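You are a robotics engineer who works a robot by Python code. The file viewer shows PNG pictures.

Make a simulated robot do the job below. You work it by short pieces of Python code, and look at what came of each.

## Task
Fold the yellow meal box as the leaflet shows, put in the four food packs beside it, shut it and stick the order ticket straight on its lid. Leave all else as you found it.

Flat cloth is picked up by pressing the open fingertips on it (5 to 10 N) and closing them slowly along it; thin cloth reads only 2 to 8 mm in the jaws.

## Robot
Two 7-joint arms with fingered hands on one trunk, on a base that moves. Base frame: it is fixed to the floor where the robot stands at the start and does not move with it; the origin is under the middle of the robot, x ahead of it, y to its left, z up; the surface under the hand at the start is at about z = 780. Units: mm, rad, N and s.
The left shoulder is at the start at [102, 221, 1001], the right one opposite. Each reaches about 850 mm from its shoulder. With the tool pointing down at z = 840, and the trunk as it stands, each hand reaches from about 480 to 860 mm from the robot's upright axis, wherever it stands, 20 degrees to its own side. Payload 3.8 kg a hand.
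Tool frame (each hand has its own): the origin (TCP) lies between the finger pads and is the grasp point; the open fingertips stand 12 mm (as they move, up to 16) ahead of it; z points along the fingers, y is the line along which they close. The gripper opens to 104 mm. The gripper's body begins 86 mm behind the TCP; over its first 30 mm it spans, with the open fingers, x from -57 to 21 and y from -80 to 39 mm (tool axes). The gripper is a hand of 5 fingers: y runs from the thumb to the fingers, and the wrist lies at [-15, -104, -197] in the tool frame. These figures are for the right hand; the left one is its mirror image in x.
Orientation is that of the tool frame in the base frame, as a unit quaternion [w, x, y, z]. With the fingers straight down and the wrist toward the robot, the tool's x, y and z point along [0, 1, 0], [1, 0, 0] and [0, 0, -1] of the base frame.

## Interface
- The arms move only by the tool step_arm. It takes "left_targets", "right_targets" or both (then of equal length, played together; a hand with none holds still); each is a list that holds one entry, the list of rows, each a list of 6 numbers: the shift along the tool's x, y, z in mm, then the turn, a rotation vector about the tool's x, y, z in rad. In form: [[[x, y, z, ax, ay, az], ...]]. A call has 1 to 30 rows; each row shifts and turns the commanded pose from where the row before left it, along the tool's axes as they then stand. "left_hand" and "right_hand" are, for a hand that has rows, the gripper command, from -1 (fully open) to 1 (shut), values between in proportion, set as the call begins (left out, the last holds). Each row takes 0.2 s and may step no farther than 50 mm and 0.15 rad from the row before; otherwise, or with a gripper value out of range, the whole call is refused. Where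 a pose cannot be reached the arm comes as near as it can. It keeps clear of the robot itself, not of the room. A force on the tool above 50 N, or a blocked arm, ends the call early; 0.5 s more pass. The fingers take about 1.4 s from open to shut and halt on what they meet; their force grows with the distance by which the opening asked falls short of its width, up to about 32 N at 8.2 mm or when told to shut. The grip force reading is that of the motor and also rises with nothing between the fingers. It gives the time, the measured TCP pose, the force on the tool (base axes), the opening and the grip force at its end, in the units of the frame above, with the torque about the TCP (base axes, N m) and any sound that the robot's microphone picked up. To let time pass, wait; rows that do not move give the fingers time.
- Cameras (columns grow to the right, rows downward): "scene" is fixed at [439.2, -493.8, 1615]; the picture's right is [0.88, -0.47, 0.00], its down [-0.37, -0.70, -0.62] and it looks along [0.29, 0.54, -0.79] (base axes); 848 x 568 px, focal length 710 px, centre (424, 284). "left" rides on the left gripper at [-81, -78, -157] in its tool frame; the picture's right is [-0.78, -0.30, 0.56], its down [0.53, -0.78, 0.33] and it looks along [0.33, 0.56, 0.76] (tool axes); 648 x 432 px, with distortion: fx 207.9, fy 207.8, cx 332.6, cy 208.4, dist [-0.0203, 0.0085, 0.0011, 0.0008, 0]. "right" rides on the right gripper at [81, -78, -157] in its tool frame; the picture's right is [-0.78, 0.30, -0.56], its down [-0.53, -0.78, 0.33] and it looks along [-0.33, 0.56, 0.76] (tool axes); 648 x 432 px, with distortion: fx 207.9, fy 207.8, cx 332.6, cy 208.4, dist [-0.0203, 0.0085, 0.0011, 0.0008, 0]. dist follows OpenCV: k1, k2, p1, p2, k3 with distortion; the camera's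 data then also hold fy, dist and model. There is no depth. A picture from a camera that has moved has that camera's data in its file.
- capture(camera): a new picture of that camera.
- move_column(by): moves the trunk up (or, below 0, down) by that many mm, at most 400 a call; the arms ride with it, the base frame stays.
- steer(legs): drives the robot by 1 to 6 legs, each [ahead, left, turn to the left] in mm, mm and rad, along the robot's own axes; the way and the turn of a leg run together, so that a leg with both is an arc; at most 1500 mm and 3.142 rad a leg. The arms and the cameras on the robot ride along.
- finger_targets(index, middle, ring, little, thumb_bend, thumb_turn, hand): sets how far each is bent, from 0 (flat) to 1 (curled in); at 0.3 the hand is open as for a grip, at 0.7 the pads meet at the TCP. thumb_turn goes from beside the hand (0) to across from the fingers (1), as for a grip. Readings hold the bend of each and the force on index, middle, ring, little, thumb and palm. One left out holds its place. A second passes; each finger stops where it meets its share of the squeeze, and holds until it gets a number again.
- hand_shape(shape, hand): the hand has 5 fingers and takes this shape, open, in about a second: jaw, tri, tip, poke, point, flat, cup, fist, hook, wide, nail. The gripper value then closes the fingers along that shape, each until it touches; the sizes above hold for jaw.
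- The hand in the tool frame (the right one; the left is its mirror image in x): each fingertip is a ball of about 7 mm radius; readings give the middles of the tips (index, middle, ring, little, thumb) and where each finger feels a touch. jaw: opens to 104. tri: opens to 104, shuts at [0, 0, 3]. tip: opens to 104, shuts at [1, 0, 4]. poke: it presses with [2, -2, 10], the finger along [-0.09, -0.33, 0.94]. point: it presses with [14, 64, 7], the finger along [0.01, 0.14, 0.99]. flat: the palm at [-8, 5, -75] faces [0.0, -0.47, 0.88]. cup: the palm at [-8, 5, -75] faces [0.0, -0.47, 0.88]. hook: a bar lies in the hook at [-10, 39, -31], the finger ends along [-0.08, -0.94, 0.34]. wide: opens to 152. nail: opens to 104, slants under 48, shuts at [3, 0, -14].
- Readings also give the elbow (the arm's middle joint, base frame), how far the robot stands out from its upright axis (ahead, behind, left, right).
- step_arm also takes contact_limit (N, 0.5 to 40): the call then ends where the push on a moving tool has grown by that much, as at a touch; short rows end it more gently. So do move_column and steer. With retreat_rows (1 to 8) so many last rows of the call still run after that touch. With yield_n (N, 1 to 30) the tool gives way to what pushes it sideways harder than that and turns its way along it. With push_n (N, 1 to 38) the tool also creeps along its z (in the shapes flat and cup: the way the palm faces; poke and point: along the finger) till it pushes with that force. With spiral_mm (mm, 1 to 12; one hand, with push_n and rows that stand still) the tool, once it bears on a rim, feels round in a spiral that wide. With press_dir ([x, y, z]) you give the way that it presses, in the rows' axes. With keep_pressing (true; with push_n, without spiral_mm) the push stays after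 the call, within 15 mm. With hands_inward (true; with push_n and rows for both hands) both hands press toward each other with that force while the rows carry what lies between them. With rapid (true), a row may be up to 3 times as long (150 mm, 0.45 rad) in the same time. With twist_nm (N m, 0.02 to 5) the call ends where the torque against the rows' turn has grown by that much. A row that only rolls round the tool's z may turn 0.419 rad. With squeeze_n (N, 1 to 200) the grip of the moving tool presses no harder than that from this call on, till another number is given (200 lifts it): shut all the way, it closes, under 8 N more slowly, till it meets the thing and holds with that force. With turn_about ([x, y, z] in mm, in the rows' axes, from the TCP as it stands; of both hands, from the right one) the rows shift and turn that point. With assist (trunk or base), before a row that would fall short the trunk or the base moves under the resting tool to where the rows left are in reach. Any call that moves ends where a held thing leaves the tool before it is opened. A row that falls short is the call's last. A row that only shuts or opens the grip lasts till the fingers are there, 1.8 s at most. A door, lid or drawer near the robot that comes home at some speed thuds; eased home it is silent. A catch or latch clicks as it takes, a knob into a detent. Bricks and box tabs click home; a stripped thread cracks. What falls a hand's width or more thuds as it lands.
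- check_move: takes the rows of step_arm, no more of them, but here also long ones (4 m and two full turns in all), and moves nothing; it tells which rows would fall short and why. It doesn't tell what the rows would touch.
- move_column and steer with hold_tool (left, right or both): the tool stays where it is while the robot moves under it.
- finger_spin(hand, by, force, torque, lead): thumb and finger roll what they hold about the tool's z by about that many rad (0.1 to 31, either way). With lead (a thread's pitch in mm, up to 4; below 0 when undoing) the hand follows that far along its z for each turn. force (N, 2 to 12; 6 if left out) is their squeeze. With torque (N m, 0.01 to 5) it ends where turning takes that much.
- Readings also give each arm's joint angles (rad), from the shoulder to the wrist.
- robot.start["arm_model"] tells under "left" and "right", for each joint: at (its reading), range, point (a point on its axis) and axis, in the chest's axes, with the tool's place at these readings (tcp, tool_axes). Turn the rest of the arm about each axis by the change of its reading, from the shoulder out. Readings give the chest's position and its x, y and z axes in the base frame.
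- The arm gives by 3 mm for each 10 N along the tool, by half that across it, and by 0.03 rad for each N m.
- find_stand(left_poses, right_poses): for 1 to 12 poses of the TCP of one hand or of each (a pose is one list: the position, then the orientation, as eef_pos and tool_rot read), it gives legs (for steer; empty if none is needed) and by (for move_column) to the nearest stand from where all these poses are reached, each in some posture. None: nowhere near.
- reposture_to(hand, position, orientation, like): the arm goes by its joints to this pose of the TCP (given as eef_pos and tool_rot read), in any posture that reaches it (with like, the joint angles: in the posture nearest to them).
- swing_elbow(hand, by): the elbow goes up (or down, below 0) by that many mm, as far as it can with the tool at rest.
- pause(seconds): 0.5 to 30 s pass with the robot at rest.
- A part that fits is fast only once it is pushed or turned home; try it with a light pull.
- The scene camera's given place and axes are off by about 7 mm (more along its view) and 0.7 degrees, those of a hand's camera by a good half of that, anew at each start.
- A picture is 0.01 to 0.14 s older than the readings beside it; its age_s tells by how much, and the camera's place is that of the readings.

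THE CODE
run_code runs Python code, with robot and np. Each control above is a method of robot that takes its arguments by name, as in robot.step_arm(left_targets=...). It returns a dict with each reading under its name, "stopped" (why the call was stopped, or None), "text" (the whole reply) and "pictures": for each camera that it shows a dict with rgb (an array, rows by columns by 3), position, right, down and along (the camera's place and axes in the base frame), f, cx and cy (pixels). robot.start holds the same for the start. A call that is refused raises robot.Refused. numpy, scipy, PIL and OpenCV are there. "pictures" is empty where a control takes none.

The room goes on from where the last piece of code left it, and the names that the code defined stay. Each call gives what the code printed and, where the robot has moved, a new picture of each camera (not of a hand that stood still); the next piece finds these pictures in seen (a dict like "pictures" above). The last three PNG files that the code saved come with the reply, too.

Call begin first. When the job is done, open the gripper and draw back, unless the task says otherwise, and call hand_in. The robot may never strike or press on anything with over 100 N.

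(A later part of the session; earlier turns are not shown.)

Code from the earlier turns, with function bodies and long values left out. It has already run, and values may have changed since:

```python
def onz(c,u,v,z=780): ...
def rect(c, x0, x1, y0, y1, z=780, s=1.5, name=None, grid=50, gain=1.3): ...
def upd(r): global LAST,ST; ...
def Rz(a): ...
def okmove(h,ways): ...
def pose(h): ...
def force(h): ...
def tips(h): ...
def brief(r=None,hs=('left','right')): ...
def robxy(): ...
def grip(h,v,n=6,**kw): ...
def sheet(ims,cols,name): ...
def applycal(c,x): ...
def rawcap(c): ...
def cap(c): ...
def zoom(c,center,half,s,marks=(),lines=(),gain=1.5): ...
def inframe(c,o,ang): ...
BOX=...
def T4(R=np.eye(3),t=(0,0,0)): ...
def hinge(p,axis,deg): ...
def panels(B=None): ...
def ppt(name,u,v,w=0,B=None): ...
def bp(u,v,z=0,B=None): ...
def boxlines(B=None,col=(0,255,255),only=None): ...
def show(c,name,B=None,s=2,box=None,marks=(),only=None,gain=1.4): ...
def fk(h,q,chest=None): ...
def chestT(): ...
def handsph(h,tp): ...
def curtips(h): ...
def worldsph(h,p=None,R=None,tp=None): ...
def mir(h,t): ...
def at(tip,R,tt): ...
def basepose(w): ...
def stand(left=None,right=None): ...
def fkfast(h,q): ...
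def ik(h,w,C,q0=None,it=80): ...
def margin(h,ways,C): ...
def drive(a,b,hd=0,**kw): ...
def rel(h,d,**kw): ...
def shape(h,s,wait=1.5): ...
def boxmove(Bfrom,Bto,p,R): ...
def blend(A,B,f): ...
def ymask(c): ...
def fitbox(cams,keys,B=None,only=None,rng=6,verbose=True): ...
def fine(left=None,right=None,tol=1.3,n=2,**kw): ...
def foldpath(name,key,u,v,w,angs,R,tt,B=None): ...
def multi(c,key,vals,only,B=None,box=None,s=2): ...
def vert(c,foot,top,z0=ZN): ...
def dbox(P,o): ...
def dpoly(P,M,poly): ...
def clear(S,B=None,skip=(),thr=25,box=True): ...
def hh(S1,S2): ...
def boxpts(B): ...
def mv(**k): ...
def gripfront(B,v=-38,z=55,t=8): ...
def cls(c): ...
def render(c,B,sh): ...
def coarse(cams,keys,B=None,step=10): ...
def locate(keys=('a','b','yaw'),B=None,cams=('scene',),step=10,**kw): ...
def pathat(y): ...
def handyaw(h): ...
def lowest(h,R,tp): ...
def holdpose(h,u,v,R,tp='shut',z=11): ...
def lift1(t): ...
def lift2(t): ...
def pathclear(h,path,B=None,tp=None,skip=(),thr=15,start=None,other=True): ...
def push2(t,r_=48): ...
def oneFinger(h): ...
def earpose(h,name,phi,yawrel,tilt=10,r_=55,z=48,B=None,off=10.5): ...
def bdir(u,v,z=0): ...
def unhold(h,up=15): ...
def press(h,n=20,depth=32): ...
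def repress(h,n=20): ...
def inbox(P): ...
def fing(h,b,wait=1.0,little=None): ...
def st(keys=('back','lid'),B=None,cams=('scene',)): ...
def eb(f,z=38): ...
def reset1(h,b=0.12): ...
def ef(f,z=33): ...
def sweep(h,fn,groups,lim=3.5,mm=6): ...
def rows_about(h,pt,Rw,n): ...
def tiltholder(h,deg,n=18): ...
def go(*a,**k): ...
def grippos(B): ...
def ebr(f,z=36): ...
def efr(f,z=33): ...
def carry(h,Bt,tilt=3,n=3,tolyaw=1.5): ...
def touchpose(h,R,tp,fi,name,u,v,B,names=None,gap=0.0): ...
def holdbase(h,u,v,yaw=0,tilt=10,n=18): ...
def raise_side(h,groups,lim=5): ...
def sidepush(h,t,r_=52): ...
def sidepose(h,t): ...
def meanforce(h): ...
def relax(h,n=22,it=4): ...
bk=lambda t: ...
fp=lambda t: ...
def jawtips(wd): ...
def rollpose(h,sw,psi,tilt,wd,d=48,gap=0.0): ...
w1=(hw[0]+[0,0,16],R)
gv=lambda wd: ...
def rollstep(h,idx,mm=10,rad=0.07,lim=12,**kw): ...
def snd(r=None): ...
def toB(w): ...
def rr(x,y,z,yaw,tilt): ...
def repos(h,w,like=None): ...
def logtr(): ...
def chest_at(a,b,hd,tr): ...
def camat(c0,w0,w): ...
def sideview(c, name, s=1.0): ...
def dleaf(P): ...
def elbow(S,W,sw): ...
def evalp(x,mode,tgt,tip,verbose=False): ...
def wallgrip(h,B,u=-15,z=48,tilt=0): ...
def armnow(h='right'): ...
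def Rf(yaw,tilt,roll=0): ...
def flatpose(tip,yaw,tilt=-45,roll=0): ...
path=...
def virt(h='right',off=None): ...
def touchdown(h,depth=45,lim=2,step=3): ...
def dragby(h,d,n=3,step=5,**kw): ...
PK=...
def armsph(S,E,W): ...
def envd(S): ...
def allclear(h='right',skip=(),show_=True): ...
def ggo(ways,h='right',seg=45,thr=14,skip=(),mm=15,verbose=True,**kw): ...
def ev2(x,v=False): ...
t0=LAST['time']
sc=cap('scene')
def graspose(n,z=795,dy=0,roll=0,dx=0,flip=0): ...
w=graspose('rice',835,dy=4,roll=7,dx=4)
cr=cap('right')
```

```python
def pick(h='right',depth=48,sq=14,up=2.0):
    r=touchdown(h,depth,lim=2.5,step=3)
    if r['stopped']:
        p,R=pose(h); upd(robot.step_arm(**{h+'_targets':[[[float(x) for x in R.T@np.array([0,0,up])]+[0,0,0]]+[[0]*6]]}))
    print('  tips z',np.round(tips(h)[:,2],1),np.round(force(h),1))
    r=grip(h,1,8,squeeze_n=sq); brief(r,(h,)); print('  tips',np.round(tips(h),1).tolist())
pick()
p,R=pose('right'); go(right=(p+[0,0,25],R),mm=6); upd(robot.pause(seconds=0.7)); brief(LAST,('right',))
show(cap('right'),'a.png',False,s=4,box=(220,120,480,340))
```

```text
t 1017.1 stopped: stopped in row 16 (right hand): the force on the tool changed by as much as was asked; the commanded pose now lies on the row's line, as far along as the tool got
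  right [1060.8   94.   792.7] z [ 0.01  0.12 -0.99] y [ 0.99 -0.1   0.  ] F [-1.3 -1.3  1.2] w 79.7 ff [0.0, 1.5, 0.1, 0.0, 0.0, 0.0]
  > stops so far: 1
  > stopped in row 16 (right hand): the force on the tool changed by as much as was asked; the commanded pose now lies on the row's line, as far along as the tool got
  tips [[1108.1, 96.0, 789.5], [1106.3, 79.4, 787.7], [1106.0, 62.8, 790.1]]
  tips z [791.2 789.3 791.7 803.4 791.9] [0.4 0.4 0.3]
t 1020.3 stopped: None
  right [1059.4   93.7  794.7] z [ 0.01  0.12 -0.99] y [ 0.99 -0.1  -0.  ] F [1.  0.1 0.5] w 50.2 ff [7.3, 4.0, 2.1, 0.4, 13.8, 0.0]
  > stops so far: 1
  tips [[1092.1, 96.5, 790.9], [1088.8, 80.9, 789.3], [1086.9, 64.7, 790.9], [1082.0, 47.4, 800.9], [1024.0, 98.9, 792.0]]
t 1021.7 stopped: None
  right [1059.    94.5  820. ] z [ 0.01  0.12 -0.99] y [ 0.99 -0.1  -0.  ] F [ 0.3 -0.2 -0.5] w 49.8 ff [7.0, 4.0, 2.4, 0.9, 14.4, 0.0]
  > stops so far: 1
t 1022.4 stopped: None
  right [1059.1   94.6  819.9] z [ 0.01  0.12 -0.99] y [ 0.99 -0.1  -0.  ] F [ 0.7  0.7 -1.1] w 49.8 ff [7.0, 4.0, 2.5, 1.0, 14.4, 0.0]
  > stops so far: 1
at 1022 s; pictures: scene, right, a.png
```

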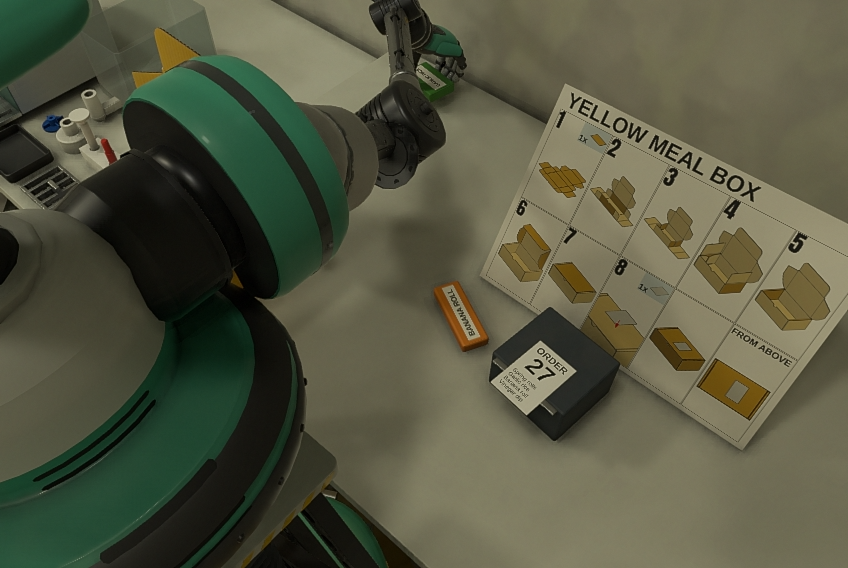

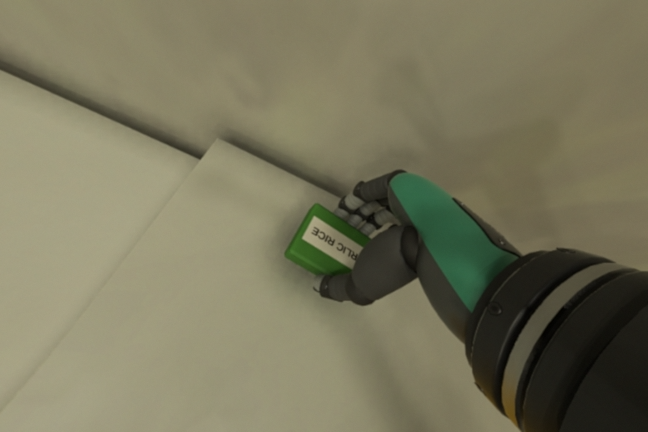

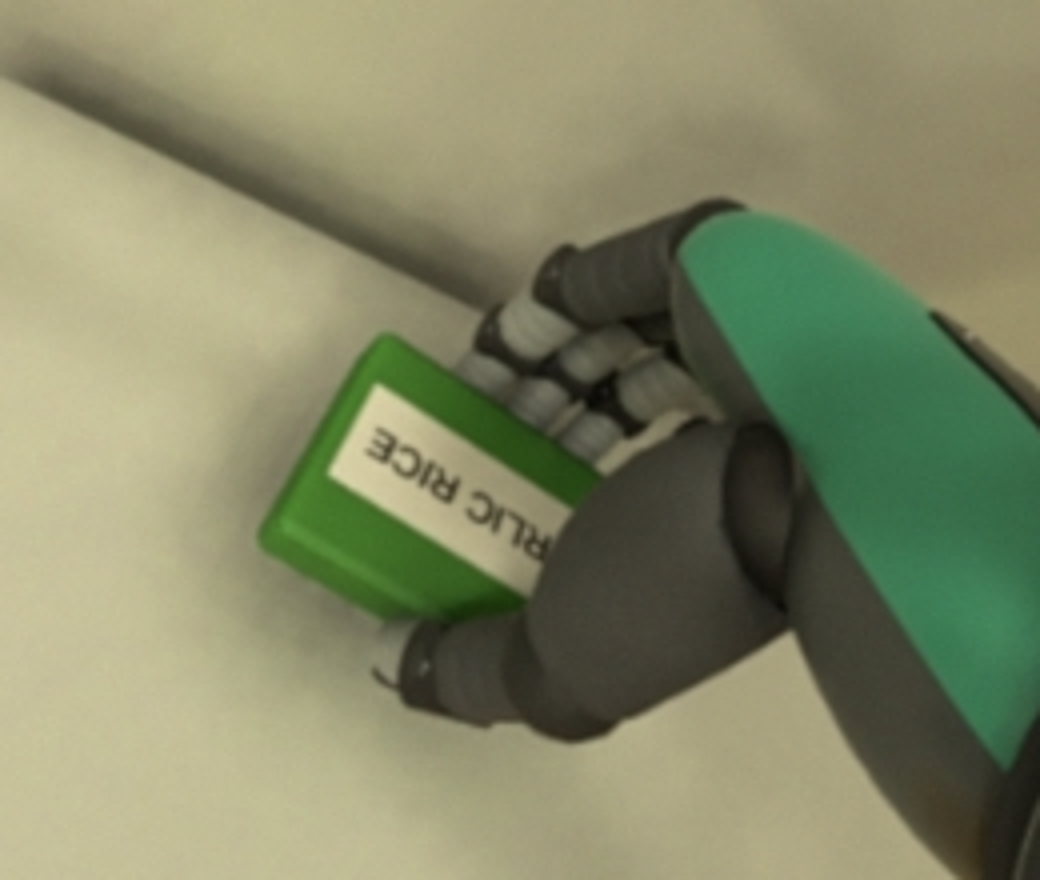

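```python
Rp=pose('right')[1]
def yawed(R,d): return Rz(d)@R
ggo([(np.array([960,20,860.]),yawed(Rp,10)),(np.array([820,-110,890.]),yawed(Rp,40))],seg=70,mm=20)
drive(249,-345,90,hold_tool='right'); allclear()
def place_pose(Rp,packyaw,u,v,z):
    R=yawed(Rp,BOX['yaw']+90-packyaw); return (bp(u,v,z),R)
wp=place_pose(Rp,-8,-2,-36,14); print(inbox(wp[0]))
path=[(np.array([680,-190,905.]),yawed(Rp,70)),(np.array([535,-130,915.]),wp[1]),(wp[0]+[0,0,115],wp[1])]
print(okmove('right',path+[wp])); print(pathclear('right',path+[wp],skip=('base','table'),thr=30))
```

```text
E [ 705. -242. 1027.] W [ 906.   18. 1035.] L 527 {} [-0.12, 0.84, 0.61, 1.32, 0.3, -1.22, 1.1]
t 1024.8 stopped: stopped in row 4 (right hand): the held thing left the tool; the commanded pose is now the measured one
  right [977.8  35.3 852.1] z [-0.    0.12 -0.99] y [1.   0.04 0.  ] F [-0.5 -0.4  0.3] w 19.3 ff [0.0, 0.0, 0.0, 0.1, 0.0, 0.0]
  > stops so far: 1
  > stopped in row 4 (right hand): the held thing left the tool; the commanded pose is now the measured one
  ! right off by 24.8 mm 1.9 deg
  E [ 691. -280. 1018.] W [ 875.   -9. 1047.] L 485 {} [-0.29, 0.76, 0.73, 1.55, 0.32, -1.28, 1.08]
Traceback (most recent call last):
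  File "code141", line 3, in <module>
    ggo([(np.array([960,20,860.]),yawed(Rp,10)),(np.array([820,-110,890.]),yawed(Rp,40))],seg=70,mm=20)
    ~~~^^^^^^^^^^^^^^^^^^^^^^^^^^^^^^^^^^^^^^^^^^^^^^^^^^^^^^^^^^^^^^^^^^^^^^^^^^^^^^^^^^^^^^^^^^^^^^^^
  File "code136", line 26, in ggo
    if r['stopped'] or c<thr: raise RuntimeError(f'guard: {c} {r["stopped"]}')
                              ^^^^^^^^^^^^^^^^^^^^^^^^^^^^^^^^^^^^^^^^^^^^^^^^
RuntimeError: guard: 116 stopped in row 4 (right hand): the held thing left the tool; the commanded pose is now the measured one
at 1025 s; pictures: scene, right
```

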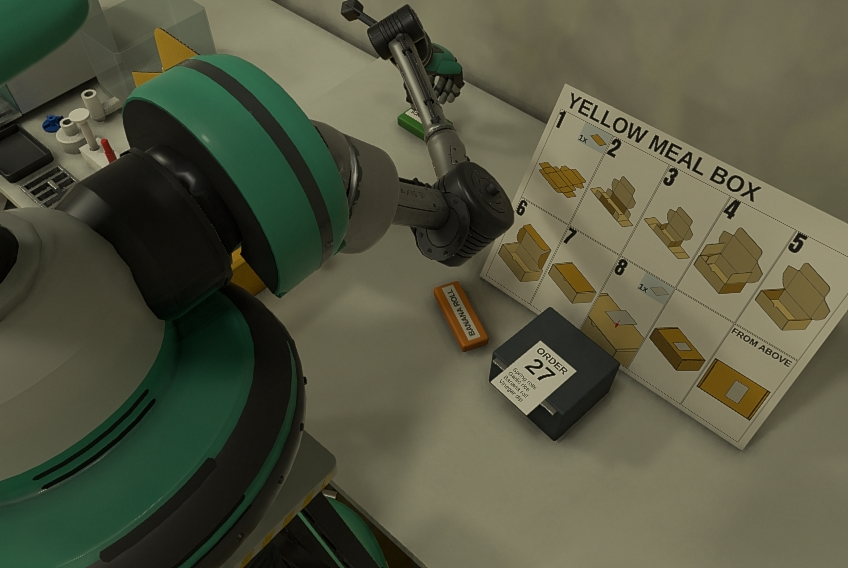

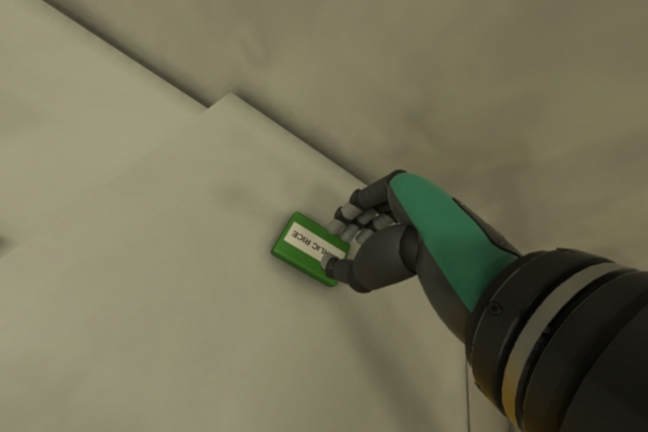

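```python
shape('right','tri',1.0); grip('right',gv(80),5); upd(robot.pause(seconds=0.5))
print(np.round(curtips('right'),1))
p,R=pose('right'); ggo((p+[-20,-40,15],Rf(0,0,0)),seg=80)
cr=cap('right'); rect(cr,920,1100,-40,150,z=797,s=4.5,grid=20,name='b.png')
```

```text
[[  8.7  47.4   4.3]
 [ -9.3  46.4   3.8]
 [-24.8  -7.2 -54.3]
 [-36.5  -8.  -61.9]
 [ -0.1 -47.8   2.7]]
  E [ 687. -302. 1020.] W [ 854.  -21. 1065.] L 456 {} [-0.38, 0.74, 0.79, 1.69, 0.28, -1.46, 1.08]
at 1031 s; pictures: scene, right, b.png
```

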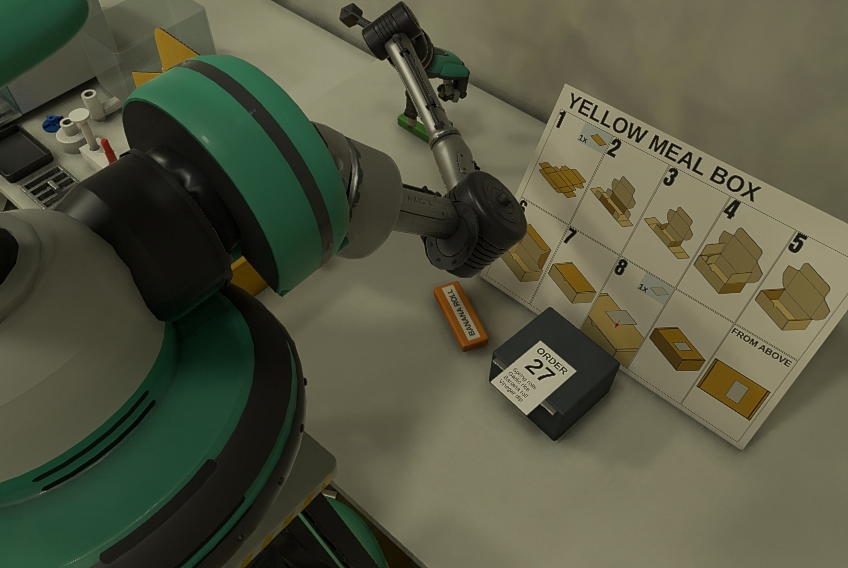

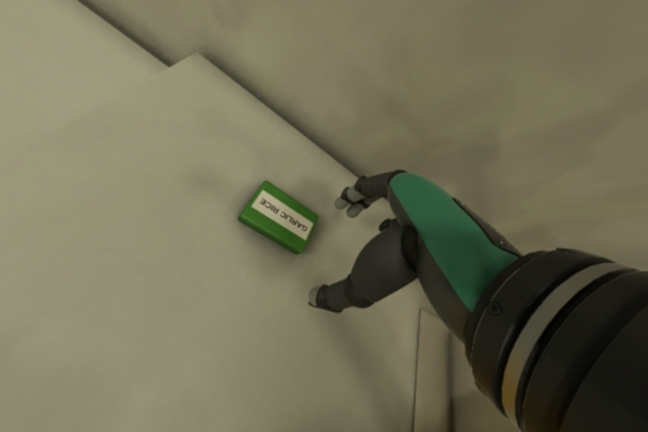

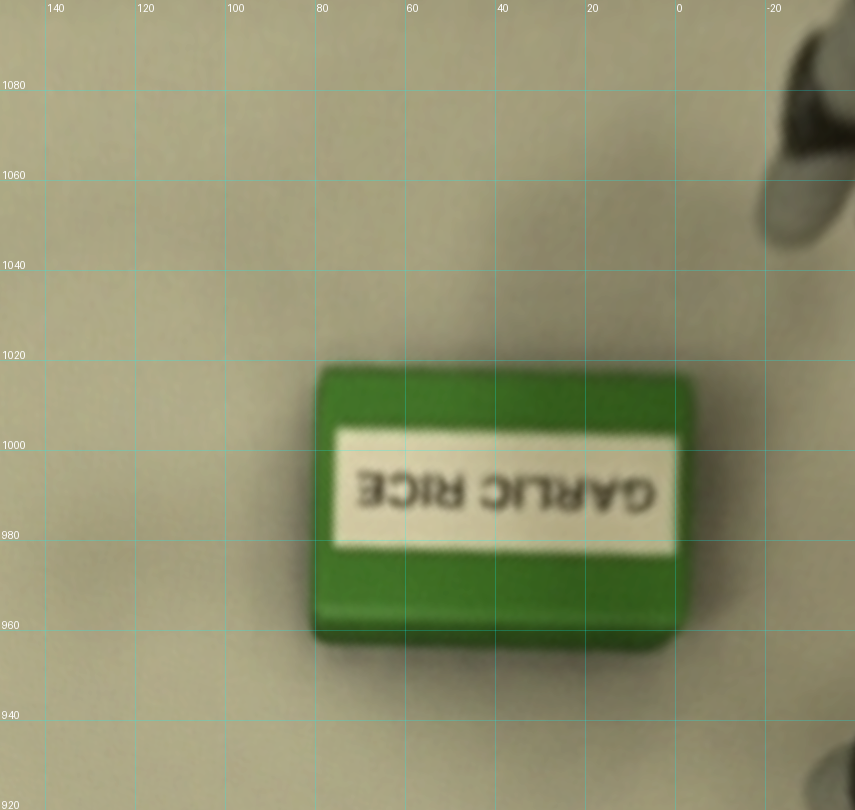

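```python
PK['rice'].update(c=(990.5,38),yaw=-1.3)
def gp(n,z,dy=0,roll=0,dx=0,tilt=1.0,flip=0):
    k=PK[n]; return (np.array([*k['c'],z],float)+Rz(k['yaw']+flip)@np.array([0,dx,0]),Rf(k['yaw']+dy+flip,tilt,roll))
w=gp('rice',822); ggo(w,seg=90,mm=15); fine(right=w)
def pick2(h='right',depth=36,sq=9,pn=2.5):
    r=touchdown(h,depth,lim=2.0,step=3); p,R=pose(h)
    r=upd(robot.step_arm(**{h+'_targets':[[[0]*6]*10],h+'_hand':1},squeeze_n=sq,push_n=pn,press_dir=[float(x) for x in R.T@np.array([0,0,-1.])])); brief(r,(h,)); print('  tips',np.round(tips(h),1)[[0,1,4]].tolist(),r[h+'_touch'])
pick2()
p,R=pose('right'); go(right=(p+[0,0,13],R),mm=4); print(LAST['right_touch'],np.round(curtips('right'),1)[[0,1,4]].tolist())
ims=[show(cap('right'),None,False,s=3.5,box=(250,160,420,320))]
upd(robot.pause(seconds=5)); brief(LAST,('right',)); print(LAST['right_touch'],np.round(curtips('right'),1)[[0,1,4]].tolist())
ims.append(show(cap('right'),None,False,s=3.5,box=(250,160,420,320))); sheet(ims,2,'a.png')
```

```text
! right off by 3.1 mm 0.2 deg
  E [ 701. -248. 1023.] W [ 884.   25. 1016.] L 519 {} [-0.15, 0.83, 0.55, 1.36, 0.23, -1.3, 1.13]
t 1036.2 stopped: stopped in row 12 (right hand): the force on the tool changed by as much as was asked; the commanded pose now lies on the row's line, as far along as the tool got
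  right [990.4  39.3 791.1] z [ 0.02 -0.   -1.  ] y [ 1.   -0.03  0.02] F [-0.  -0.3 -0.1] w 79.2 ff [0.0, 0.0, 0.0, 0.0, 0.5, 0.1]
  > stops so far: 1
  > stopped in row 12 (right hand): the force on the tool changed by as much as was asked; the commanded pose now lies on the row's line, as far along as the tool got
  tips [[1038.1, 46.8, 787.7], [1036.6, 28.8, 788.2], [981.5, 14.8, 845.3]]
t 1039.7 stopped: None
  right [989.7  39.7 792.4] z [ 0.02 -0.   -1.  ] y [ 1.   -0.03  0.02] F [ 0.3  0.2 -0.1] w 51.5 ff [4.4, 4.3, 0.1, 0.0, 9.4, 0.0]
  > stops so far: 1
  tips [[1021.9, 48.0, 788.2], [1021.9, 29.9, 788.7], [952.8, 40.5, 788.4]] [[9.0, 27.5, 4.2], [-8.5, 27.5, 4.1], None, None, [0.9, -31.9, 4.4]]
t 1040.8 stopped: None
  right [991.6  38.4 802.6] z [ 0.02 -0.   -1.  ] y [ 1.   -0.03  0.02] F [ 0.1  0.1 -1.4] w 51.5 ff [4.4, 4.3, 0.1, 0.0, 8.8, 0.1]
  > stops so far: 1
  ! right off by 3.7 mm 0.1 deg
[[8.6, 27.0, 4.6], [-8.6, 26.3, 4.1], None, None, [-0.2, -31.2, 3.0]] [[9.1, 31.9, 4.8], [-9.0, 32.4, 4.4], [-0.2, -37.0, 3.3]]
t 1045.8 stopped: None
  right [991.6  38.5 802.5] z [ 0.02 -0.   -1.  ] y [ 1.   -0.03  0.02] F [ 0.3  0.7 -1.5] w 51.5 ff [4.4, 4.4, 0.0, 0.0, 8.8, 0.0]
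  > stops so far: 1
[[8.4, 27.0, 4.1], [-8.9, 27.1, 4.3], None, None, [-0.3, -30.7, 2.5]] [[9.1, 31.9, 4.8], [-9.0, 32.4, 4.4], [-0.2, -37.0, 3.3]]
at 1046 s; pictures: scene, right, a.png
```

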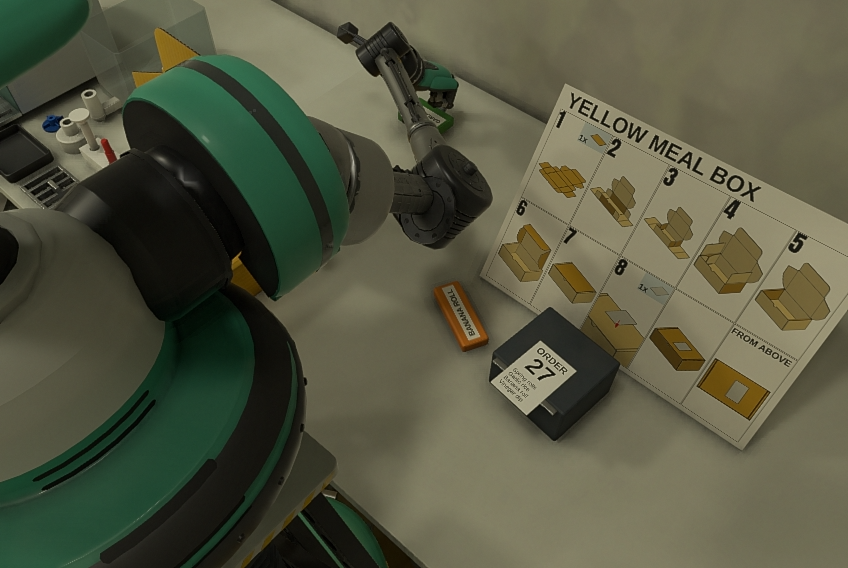

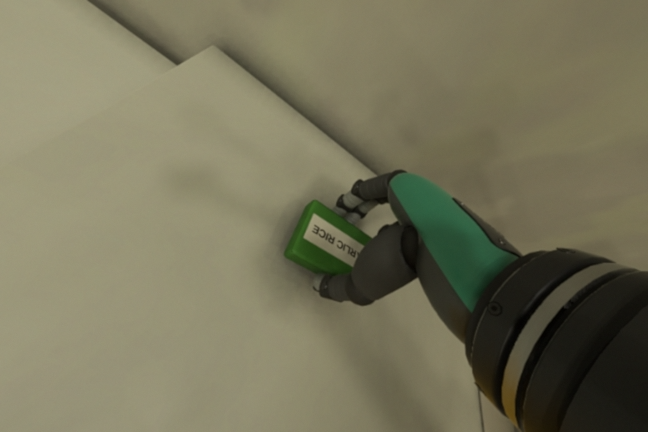

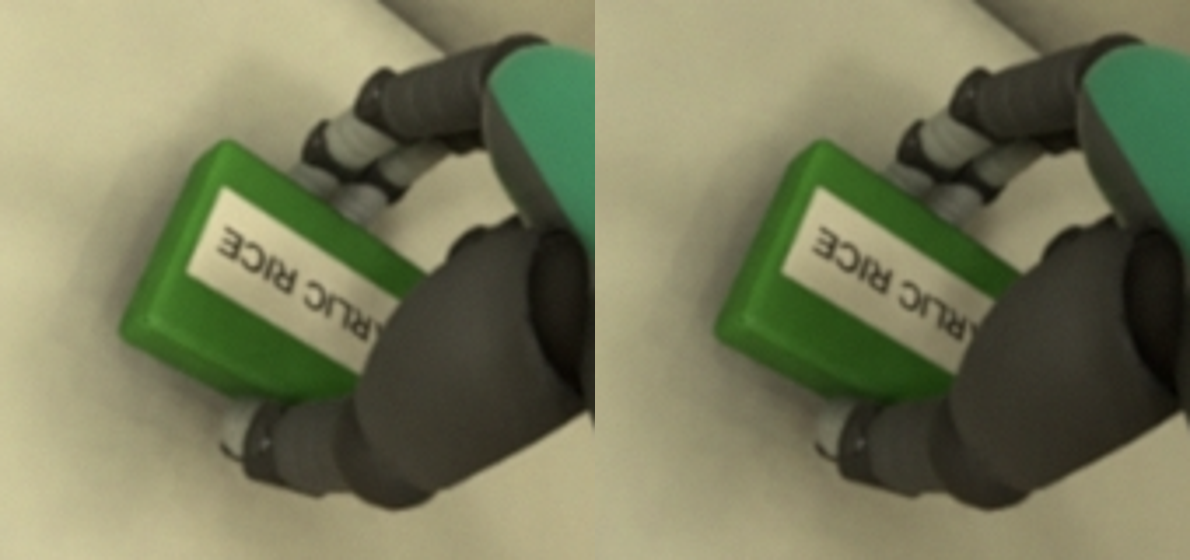

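```python
Rp=pose('right')[1]
ims=[]
def snap(h='right'): return show(cap(h),None,False,s=2.4,box=(250,160,420,320))
path=[(np.array([880,-40,806.]),yawed(Rp,25)),(np.array([770,-120,810.]),yawed(Rp,50))]
print(pathclear('right',path,skip=('table',),thr=40))
ggo(path,seg=80,mm=12,rad=0.06); ims.append(snap()); print(LAST['right_touch'])
drive(249,-345,90,hold_tool='right'); allclear(); ims.append(snap()); print(LAST['right_touch'])
wp=place_pose(Rp,-1.3,-2,-36,14)
path=[(np.array([630,-168,812.]),yawed(Rp,75)),(np.array([530,-130,812.]),wp[1]),(np.array([528,-110,895.]),wp[1]),(np.r_[wp[0][:2],895],wp[1])]
print(okmove('right',path+[wp])); print(pathclear('right',path+[wp],skip=('base','table'),thr=30))
sheet(ims,2,'a.png')
```

```text
{'dR': 25}
  ! right off by 3.1 mm 0.3 deg
  E [ 668. -322. 1008.] W [ 832.  -37. 1001.] L 456 {} [-0.45, 0.65, 0.71, 1.69, 0.26, -1.22, 1.01]
  E [ 634. -388. 1021.] W [ 786.  -96. 1002.] L 397 {} [-0.7, 0.5, 0.79, 1.95, 0.34, -1.1, 0.86]
  E [ 589. -441. 1042.] W [ 749. -156. 1003.] L 351 {'h_dR': 57, 'h_lid': 68} [-0.89, 0.32, 0.84, 2.14, 0.45, -0.95, 0.63]
  E [ 541. -484. 1079.] W [ 708. -210. 1004.] L 311 {'h_dR': 26} [-1.09, 0.16, 0.84, 2.29, 0.61, -0.76, 0.36]
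[[9.2, 27.0, 4.4], [-9.3, 27.2, 4.8], None, None, [-0.1, -30.6, 3.8]]
at [ 247.7 -346.    90. ] None
  E [ 583. -515. 1027.] W [ 710. -212. 1005.] L 330 {'h_dR': 27} [-0.83, 0.32, 0.76, 2.22, 0.46, -0.96, 0.48]
[[9.0, 27.1, 4.0], [-9.0, 26.6, 4.7], None, None, [0.0, -31.1, 2.4]]
Traceback (most recent call last):
  File "code144", line 8, in <module>
    wp=place_pose(Rp,-1.3,-2,-36,14)
       ^^^^^^^^^^
NameError: name 'place_pose' is not defined
at 1055 s; pictures: scene, right, left
```

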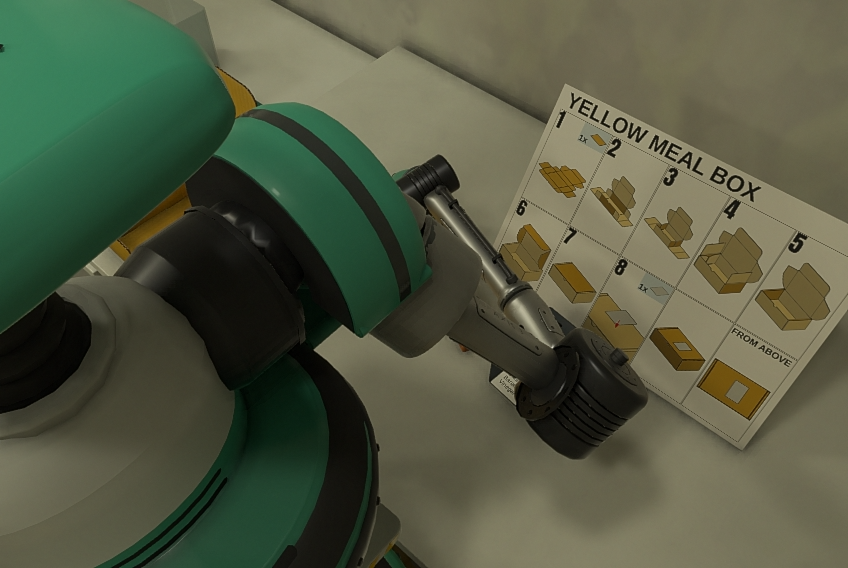

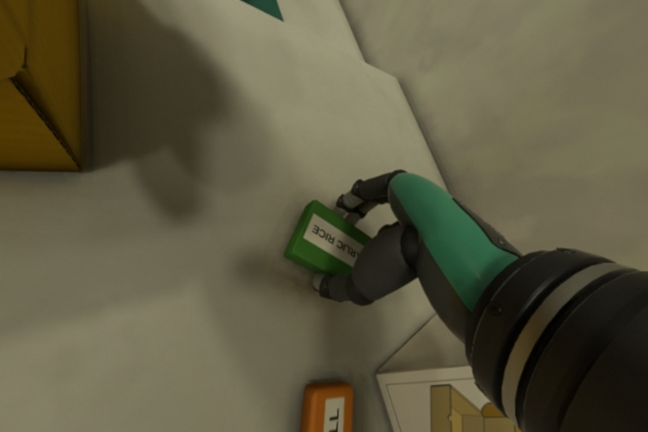

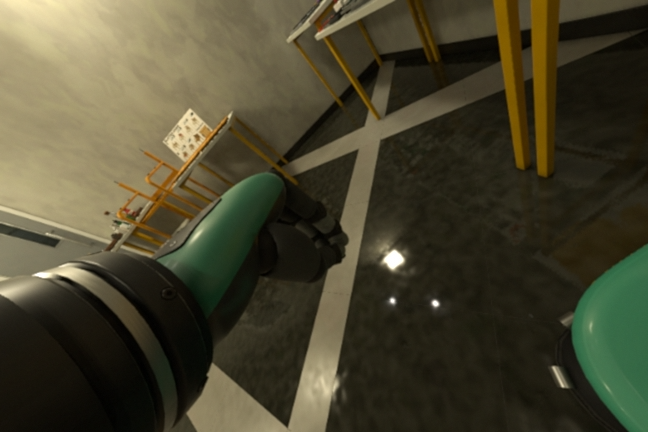

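```python
def place_pose(Rp,packyaw,u,v,z):
    R=yawed(Rp,BOX['yaw']+90-packyaw); return (bp(u,v,z),R)
upd(robot.move_column(by=165,hold_tool='right')); logtr(); allclear(); print(LAST['right_touch'])
wp=place_pose(Rp,-1.3,-2,-36,14)
path=[(np.array([640,-168,812.]),yawed(Rp,75)),(np.array([530,-130,812.]),wp[1]),(np.array([528,-100,895.]),wp[1]),(np.r_[wp[0][:2],895],wp[1])]
print(okmove('right',path+[wp])); print(pathclear('right',path+[wp],skip=('base','table'),thr=30))
show(cap('right'),'a.png',BOX,s=2)
```

```text
[-450.    7.] [ -30.9   -3.2 1378.3] 0.02 [328.0, 363.0, 535.0, 580.0] None
  E [ 563. -476. 1136.] W [ 710. -213. 1004.] L 461 {'h_dR': 28} [-0.61, 0.27, 0.48, 1.67, 0.23, -0.61, 0.44]
[[8.8, 27.6, 3.8], [-8.9, 26.8, 4.8], None, None, [0.1, -30.6, 2.7]]
None
{'banana': 29, 'tR': 8, 'sR': 14, 'iR': 6, 'eFR': 10, 'eBR': 13}
at 1058 s; pictures: scene, left, a.png
```

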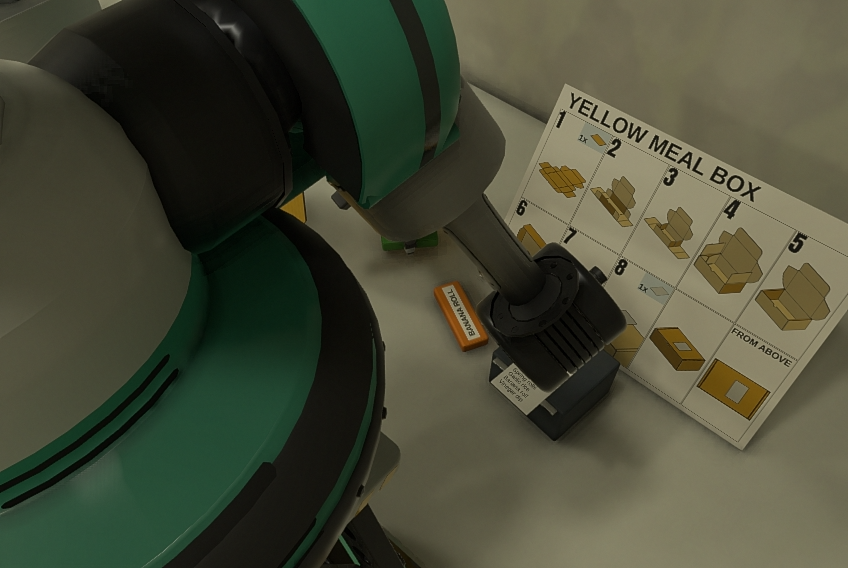

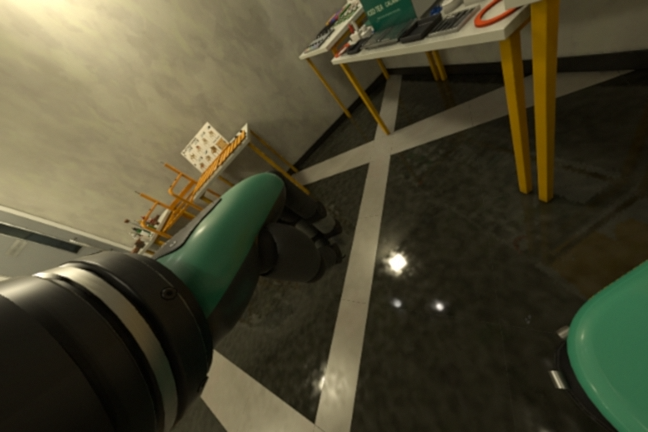

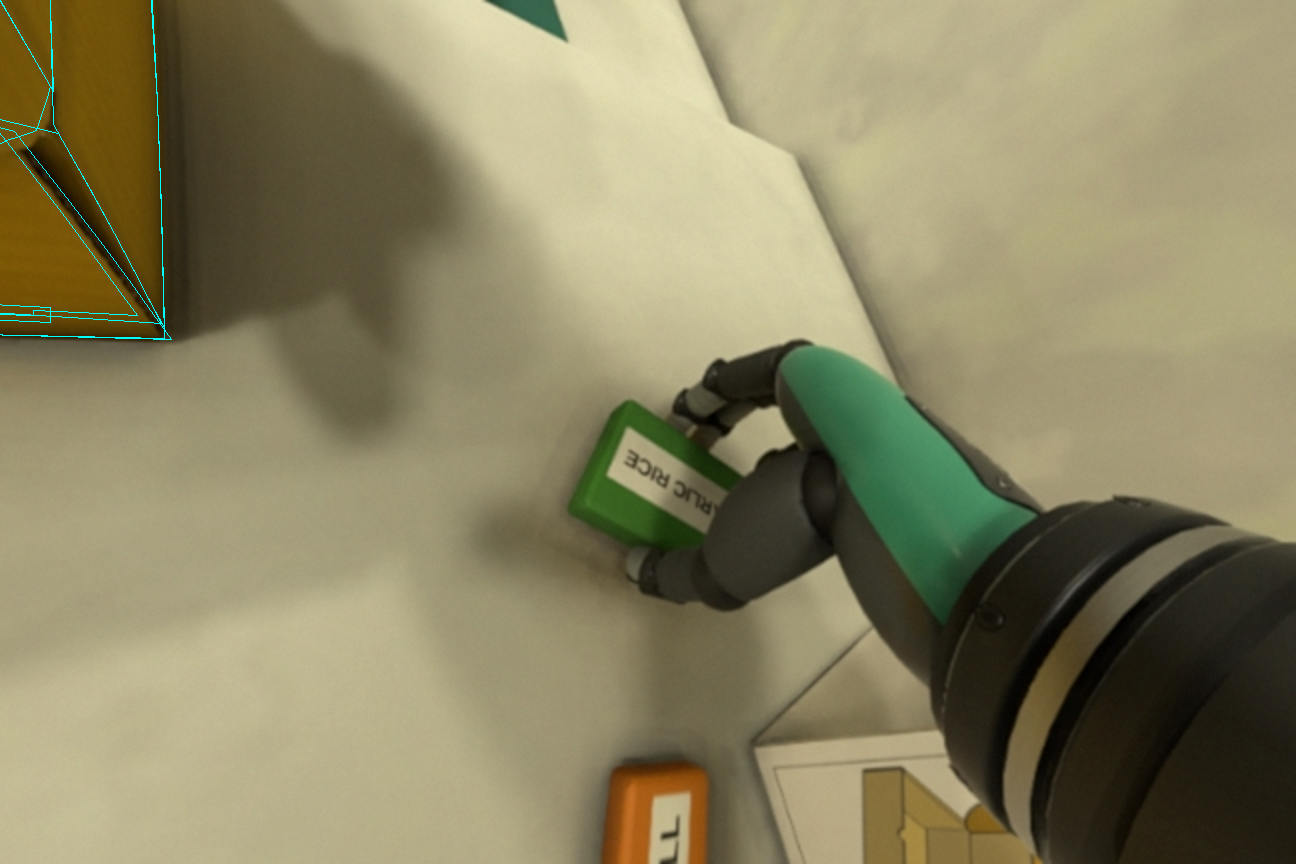

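```python
wp=place_pose(Rp,-1.3,2,-29,14)
path=[(np.array([640,-168,812.]),yawed(Rp,75)),(np.array([533,-130,812.]),wp[1]),(np.array([531,-100,895.]),wp[1])]
ggo(path,seg=100,mm=12,rad=0.06,thr=12); print(LAST['right_touch'])
ggo((np.r_[wp[0][:2],895],wp[1]),seg=200,mm=12,thr=10)
cr=cap('right'); show(cr,'a.png',BOX,s=2); print(LAST['right_touch'])
```

```text
E [ 560. -517. 1164.] W [ 665. -247. 1007.] L 428 {} [-0.79, 0.27, 0.39, 1.82, 0.27, -0.51, 0.35]
  ! right off by 3.0 mm 0.3 deg
  E [ 564. -543. 1191.] W [ 625. -279. 1005.] L 408 {'h_dR': 65} [-0.93, 0.29, 0.28, 1.91, 0.27, -0.39, 0.26]
  E [ 556. -537. 1181.] W [ 583. -257. 1010.] L 393 {'h_dR': 46, 'h_sR': 63} [-0.9, 0.28, 0.18, 1.97, 0.2, -0.45, 0.21]
  E [ 551. -526. 1169.] W [ 545. -240. 1007.] L 391 {'h_sR': 43, 'h_dR': 45} [-0.84, 0.27, 0.07, 1.98, 0.14, -0.48, 0.16]
  E [ 568. -526. 1176.] W [ 545. -209. 1092.] L 322 {'h_dR': 31, 'h_sR': 46, 'h_lid': 64} [-0.86, 0.32, 0.13, 2.25, 0.19, -0.74, 0.19]
[[8.7, 26.9, 3.9], [-8.9, 27.8, 3.8], None, None, [-0.8, -30.8, 2.9]]
  ! right off by 3.6 mm 0.3 deg
  E [ 570. -367. 1104.] W [ 541.  -40. 1089.] L 420 {'h_lid': 39, 'h_tuck': 44, 'a_tuck': 45, 'h_dR': 48, 'h_sR': 56, 'a_lid': 66} [-0.22, 0.35, -0.03, 1.85, 0.22, -0.95, 0.18]
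[[8.8, 26.3, 3.4], [-8.8, 27.6, 4.0], None, None, [0.2, -30.6, 2.8]]
at 1069 s; pictures: scene, right, a.png
```

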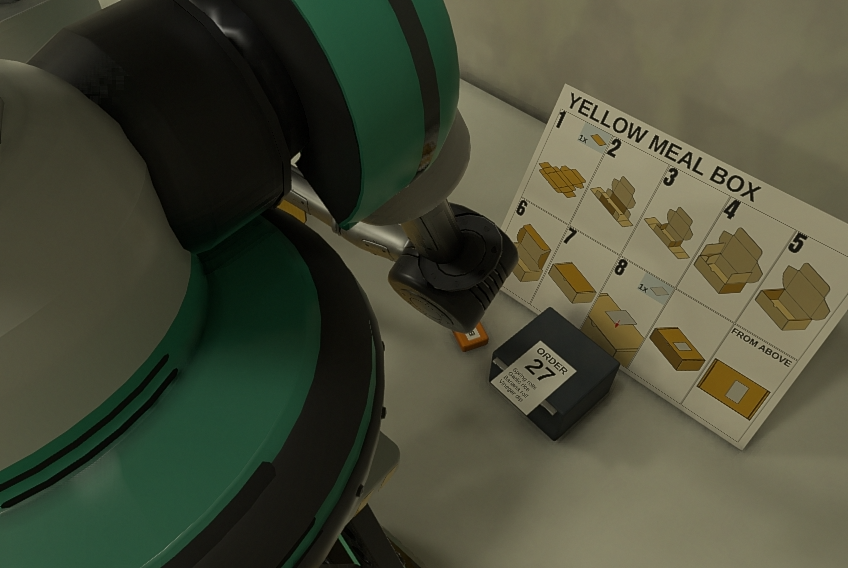

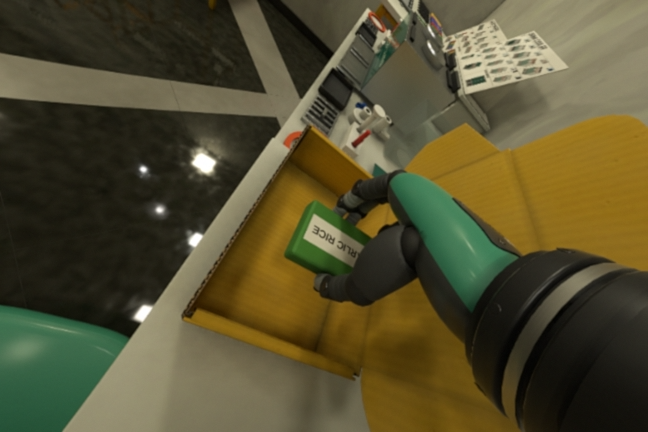

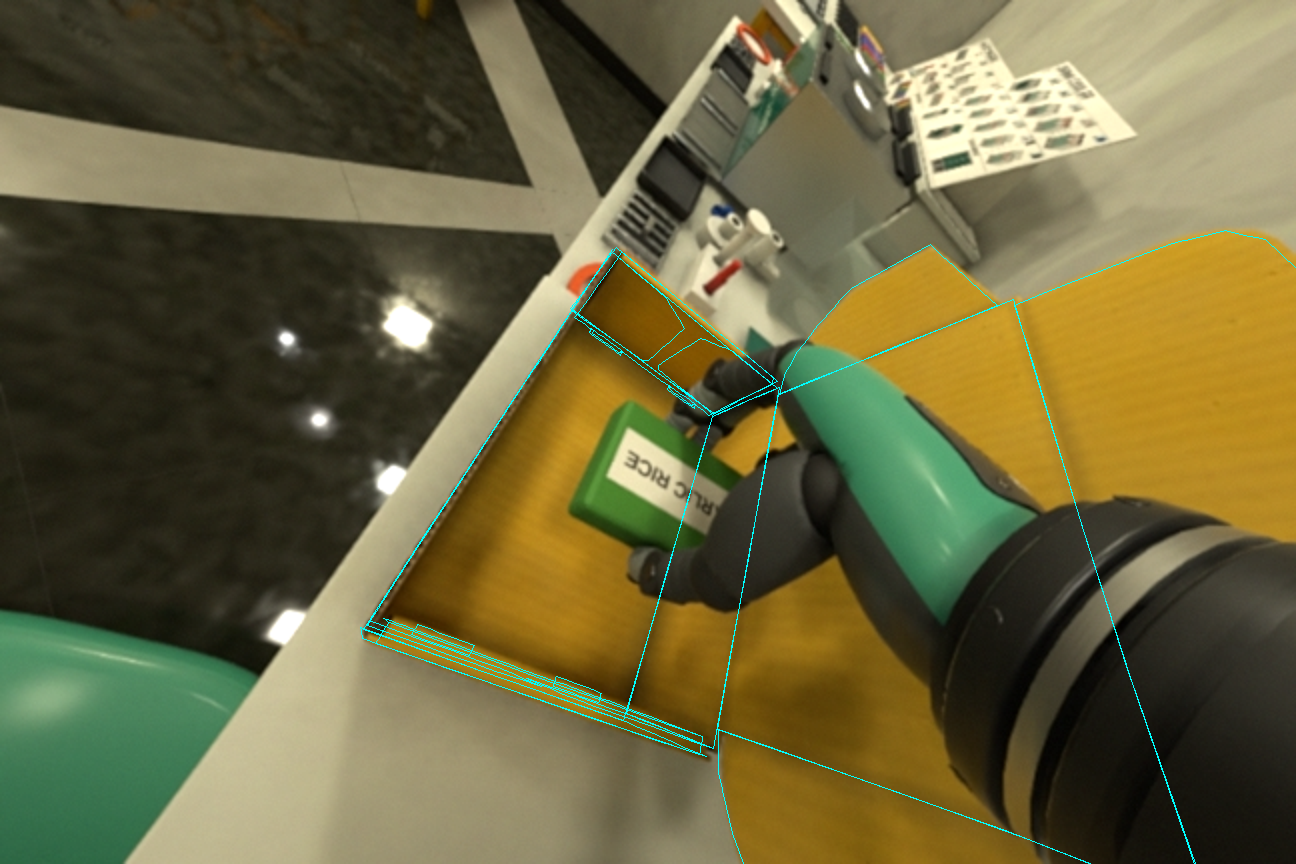

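```python
def putdown(h,wp,wd,out=895):
    w=(wp[0]+[0,0,14],wp[1]); go(**{h:w},mm=10,contact_limit=4,quiet=True); fine(**{h:w})
    r=touchdown(h,24,lim=2.0,step=2)
    r=grip(h,gv(wd),8); brief(r,(h,))
    p,R=pose(h); go(**{h:[(p+[0,0,25],R),(np.r_[p[:2],out],R)]},mm=10,contact_limit=5,quiet=True)
putdown('right',wp,62)
cr=cap('right'); inb=rect(cr,440,620,-30,230,z=800,s=4,grid=20,name='a.png')
```

```text
t 1076.4 stopped: stopped in row 8 (right hand): the force on the tool changed by as much as was asked; the commanded pose now lies on the row's line, as far along as the tool got
  right [532.   71.9 795.7] z [ 0.    0.02 -1.  ] y [0.02 1.   0.02] F [-0.8 -1.7 -1.1] w 51.5 ff [4.5, 4.2, 0.0, 0.0, 8.8, 0.0]
  > stops so far: 1
  > stopped in row 8 (right hand): the force on the tool changed by as much as was asked; the commanded pose now lies on the row's line, as far along as the tool got
  tips [[523.6, 104.0, 791.4], [541.7, 104.1, 791.9], [556.5, 64.5, 860.6]]
t 1078.7 stopped: None
  right [532.   71.9 795.5] z [ 0.    0.02 -1.  ] y [0.02 1.   0.02] F [ 0.4  0.3 -0.7] w 61.4 ff [0.1, 0.1, 0.0, 0.1, 0.0, 0.1]
  > stops so far: 1
at 1083 s; pictures: scene, right, a.png
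```

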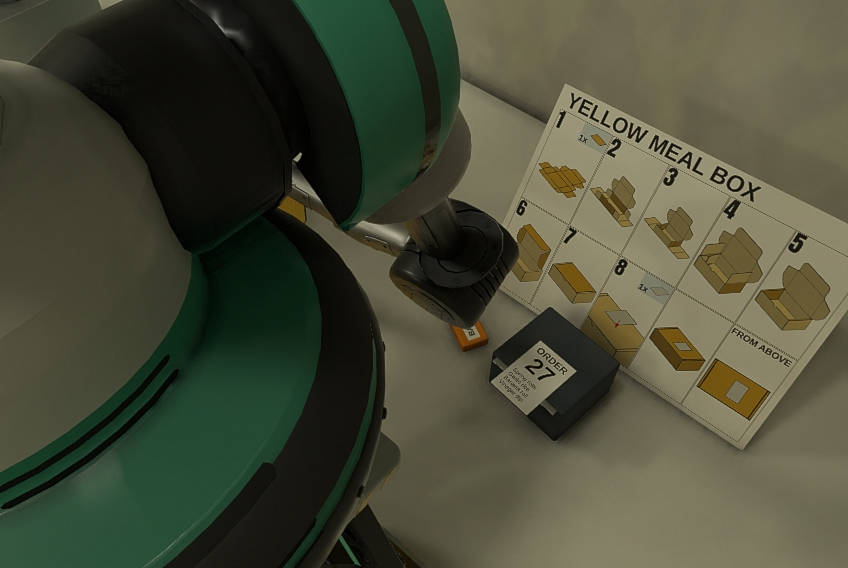

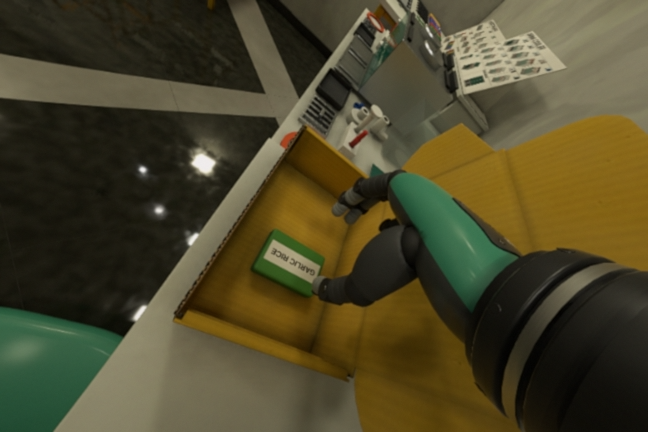

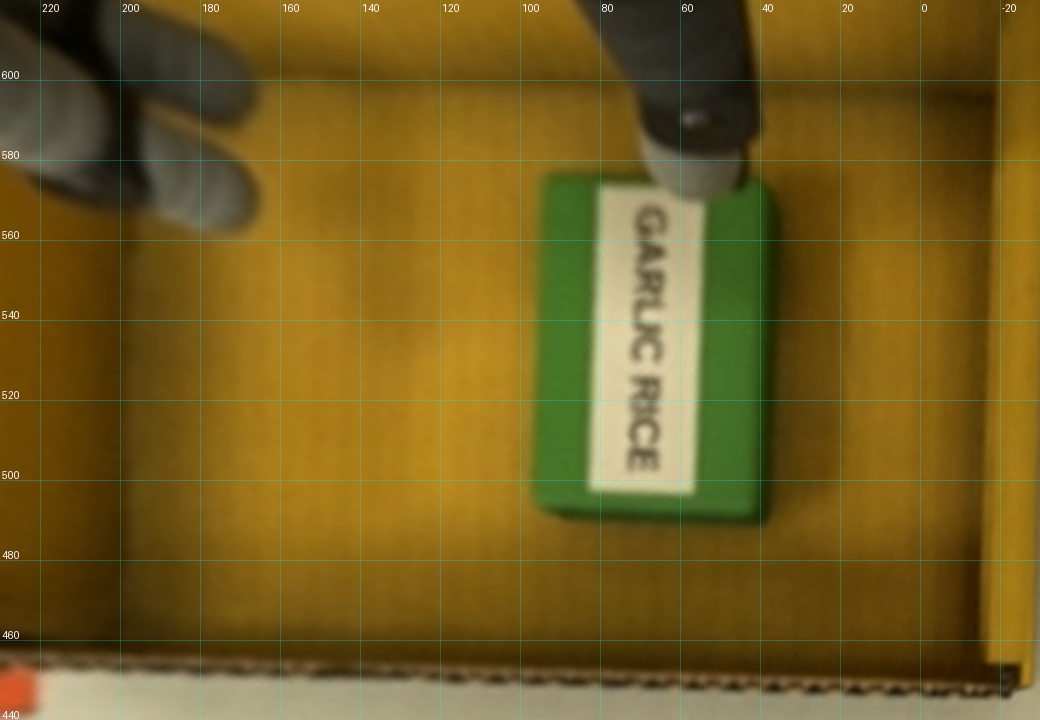

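```python
R90=pose('right')[1]
def tofield():
    ggo([(np.array([531,-110,895.]),Rf(89,1)),(np.array([640,-175,860.]),Rf(74,1)),(np.array([780,-130,840.]),Rf(45,1)),(np.array([860,-100,835.]),Rf(25,1))],seg=130,mm=25,thr=12,verbose=False); allclear()
tofield()
upd(robot.move_column(by=-175,hold_tool='right')); logtr(); allclear()
drive(246,-235,90,hold_tool='right'); allclear()
w=gp('spring',822,roll=-14,dx=40); w1=(w[0]+[-15,70,8],w[1])
ggo([w1],seg=60,mm=18,rh=gv(78)); 
cr=cap('right'); rect(cr,980,1150,-330,-130,z=797,s=4.5,grid=20,name='a.png')
```

```text
! right off by 3.8 mm 0.3 deg
  ! right off by 5.4 mm 0.5 deg
Traceback (most recent call last):
  File "code148", line 4, in <module>
    tofield()
    ~~~~~~~^^
  File "code148", line 3, in tofield
    ggo([(np.array([531,-110,895.]),Rf(89,1)),(np.array([640,-175,860.]),Rf(74,1)),(np.array([780,-130,840.]),Rf(45,1)),(np.array([860,-100,835.]),Rf(25,1))],seg=130,mm=25,thr=12,verbose=False); allclear()
    ~~~^^^^^^^^^^^^^^^^^^^^^^^^^^^^^^^^^^^^^^^^^^^^^^^^^^^^^^^^^^^^^^^^^^^^^^^^^^^^^^^^^^^^^^^^^^^^^^^^^^^^^^^^^^^^^^^^^^^^^^^^^^^^^^^^^^^^^^^^^^^^^^^^^^^^^^^^^^^^^^^^^^^^^^^^^^^^^^^^^^^^^^^^^^
  File "code136", line 26, in ggo
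    if r['stopped'] or c<thr: raise RuntimeError(f'guard: {c} {r["stopped"]}')
                              ^^^^^^^^^^^^^^^^^^^^^^^^^^^^^^^^^^^^^^^^^^^^^^^^
RuntimeError: guard: 9 None
at 1087 s; pictures: scene, right
```

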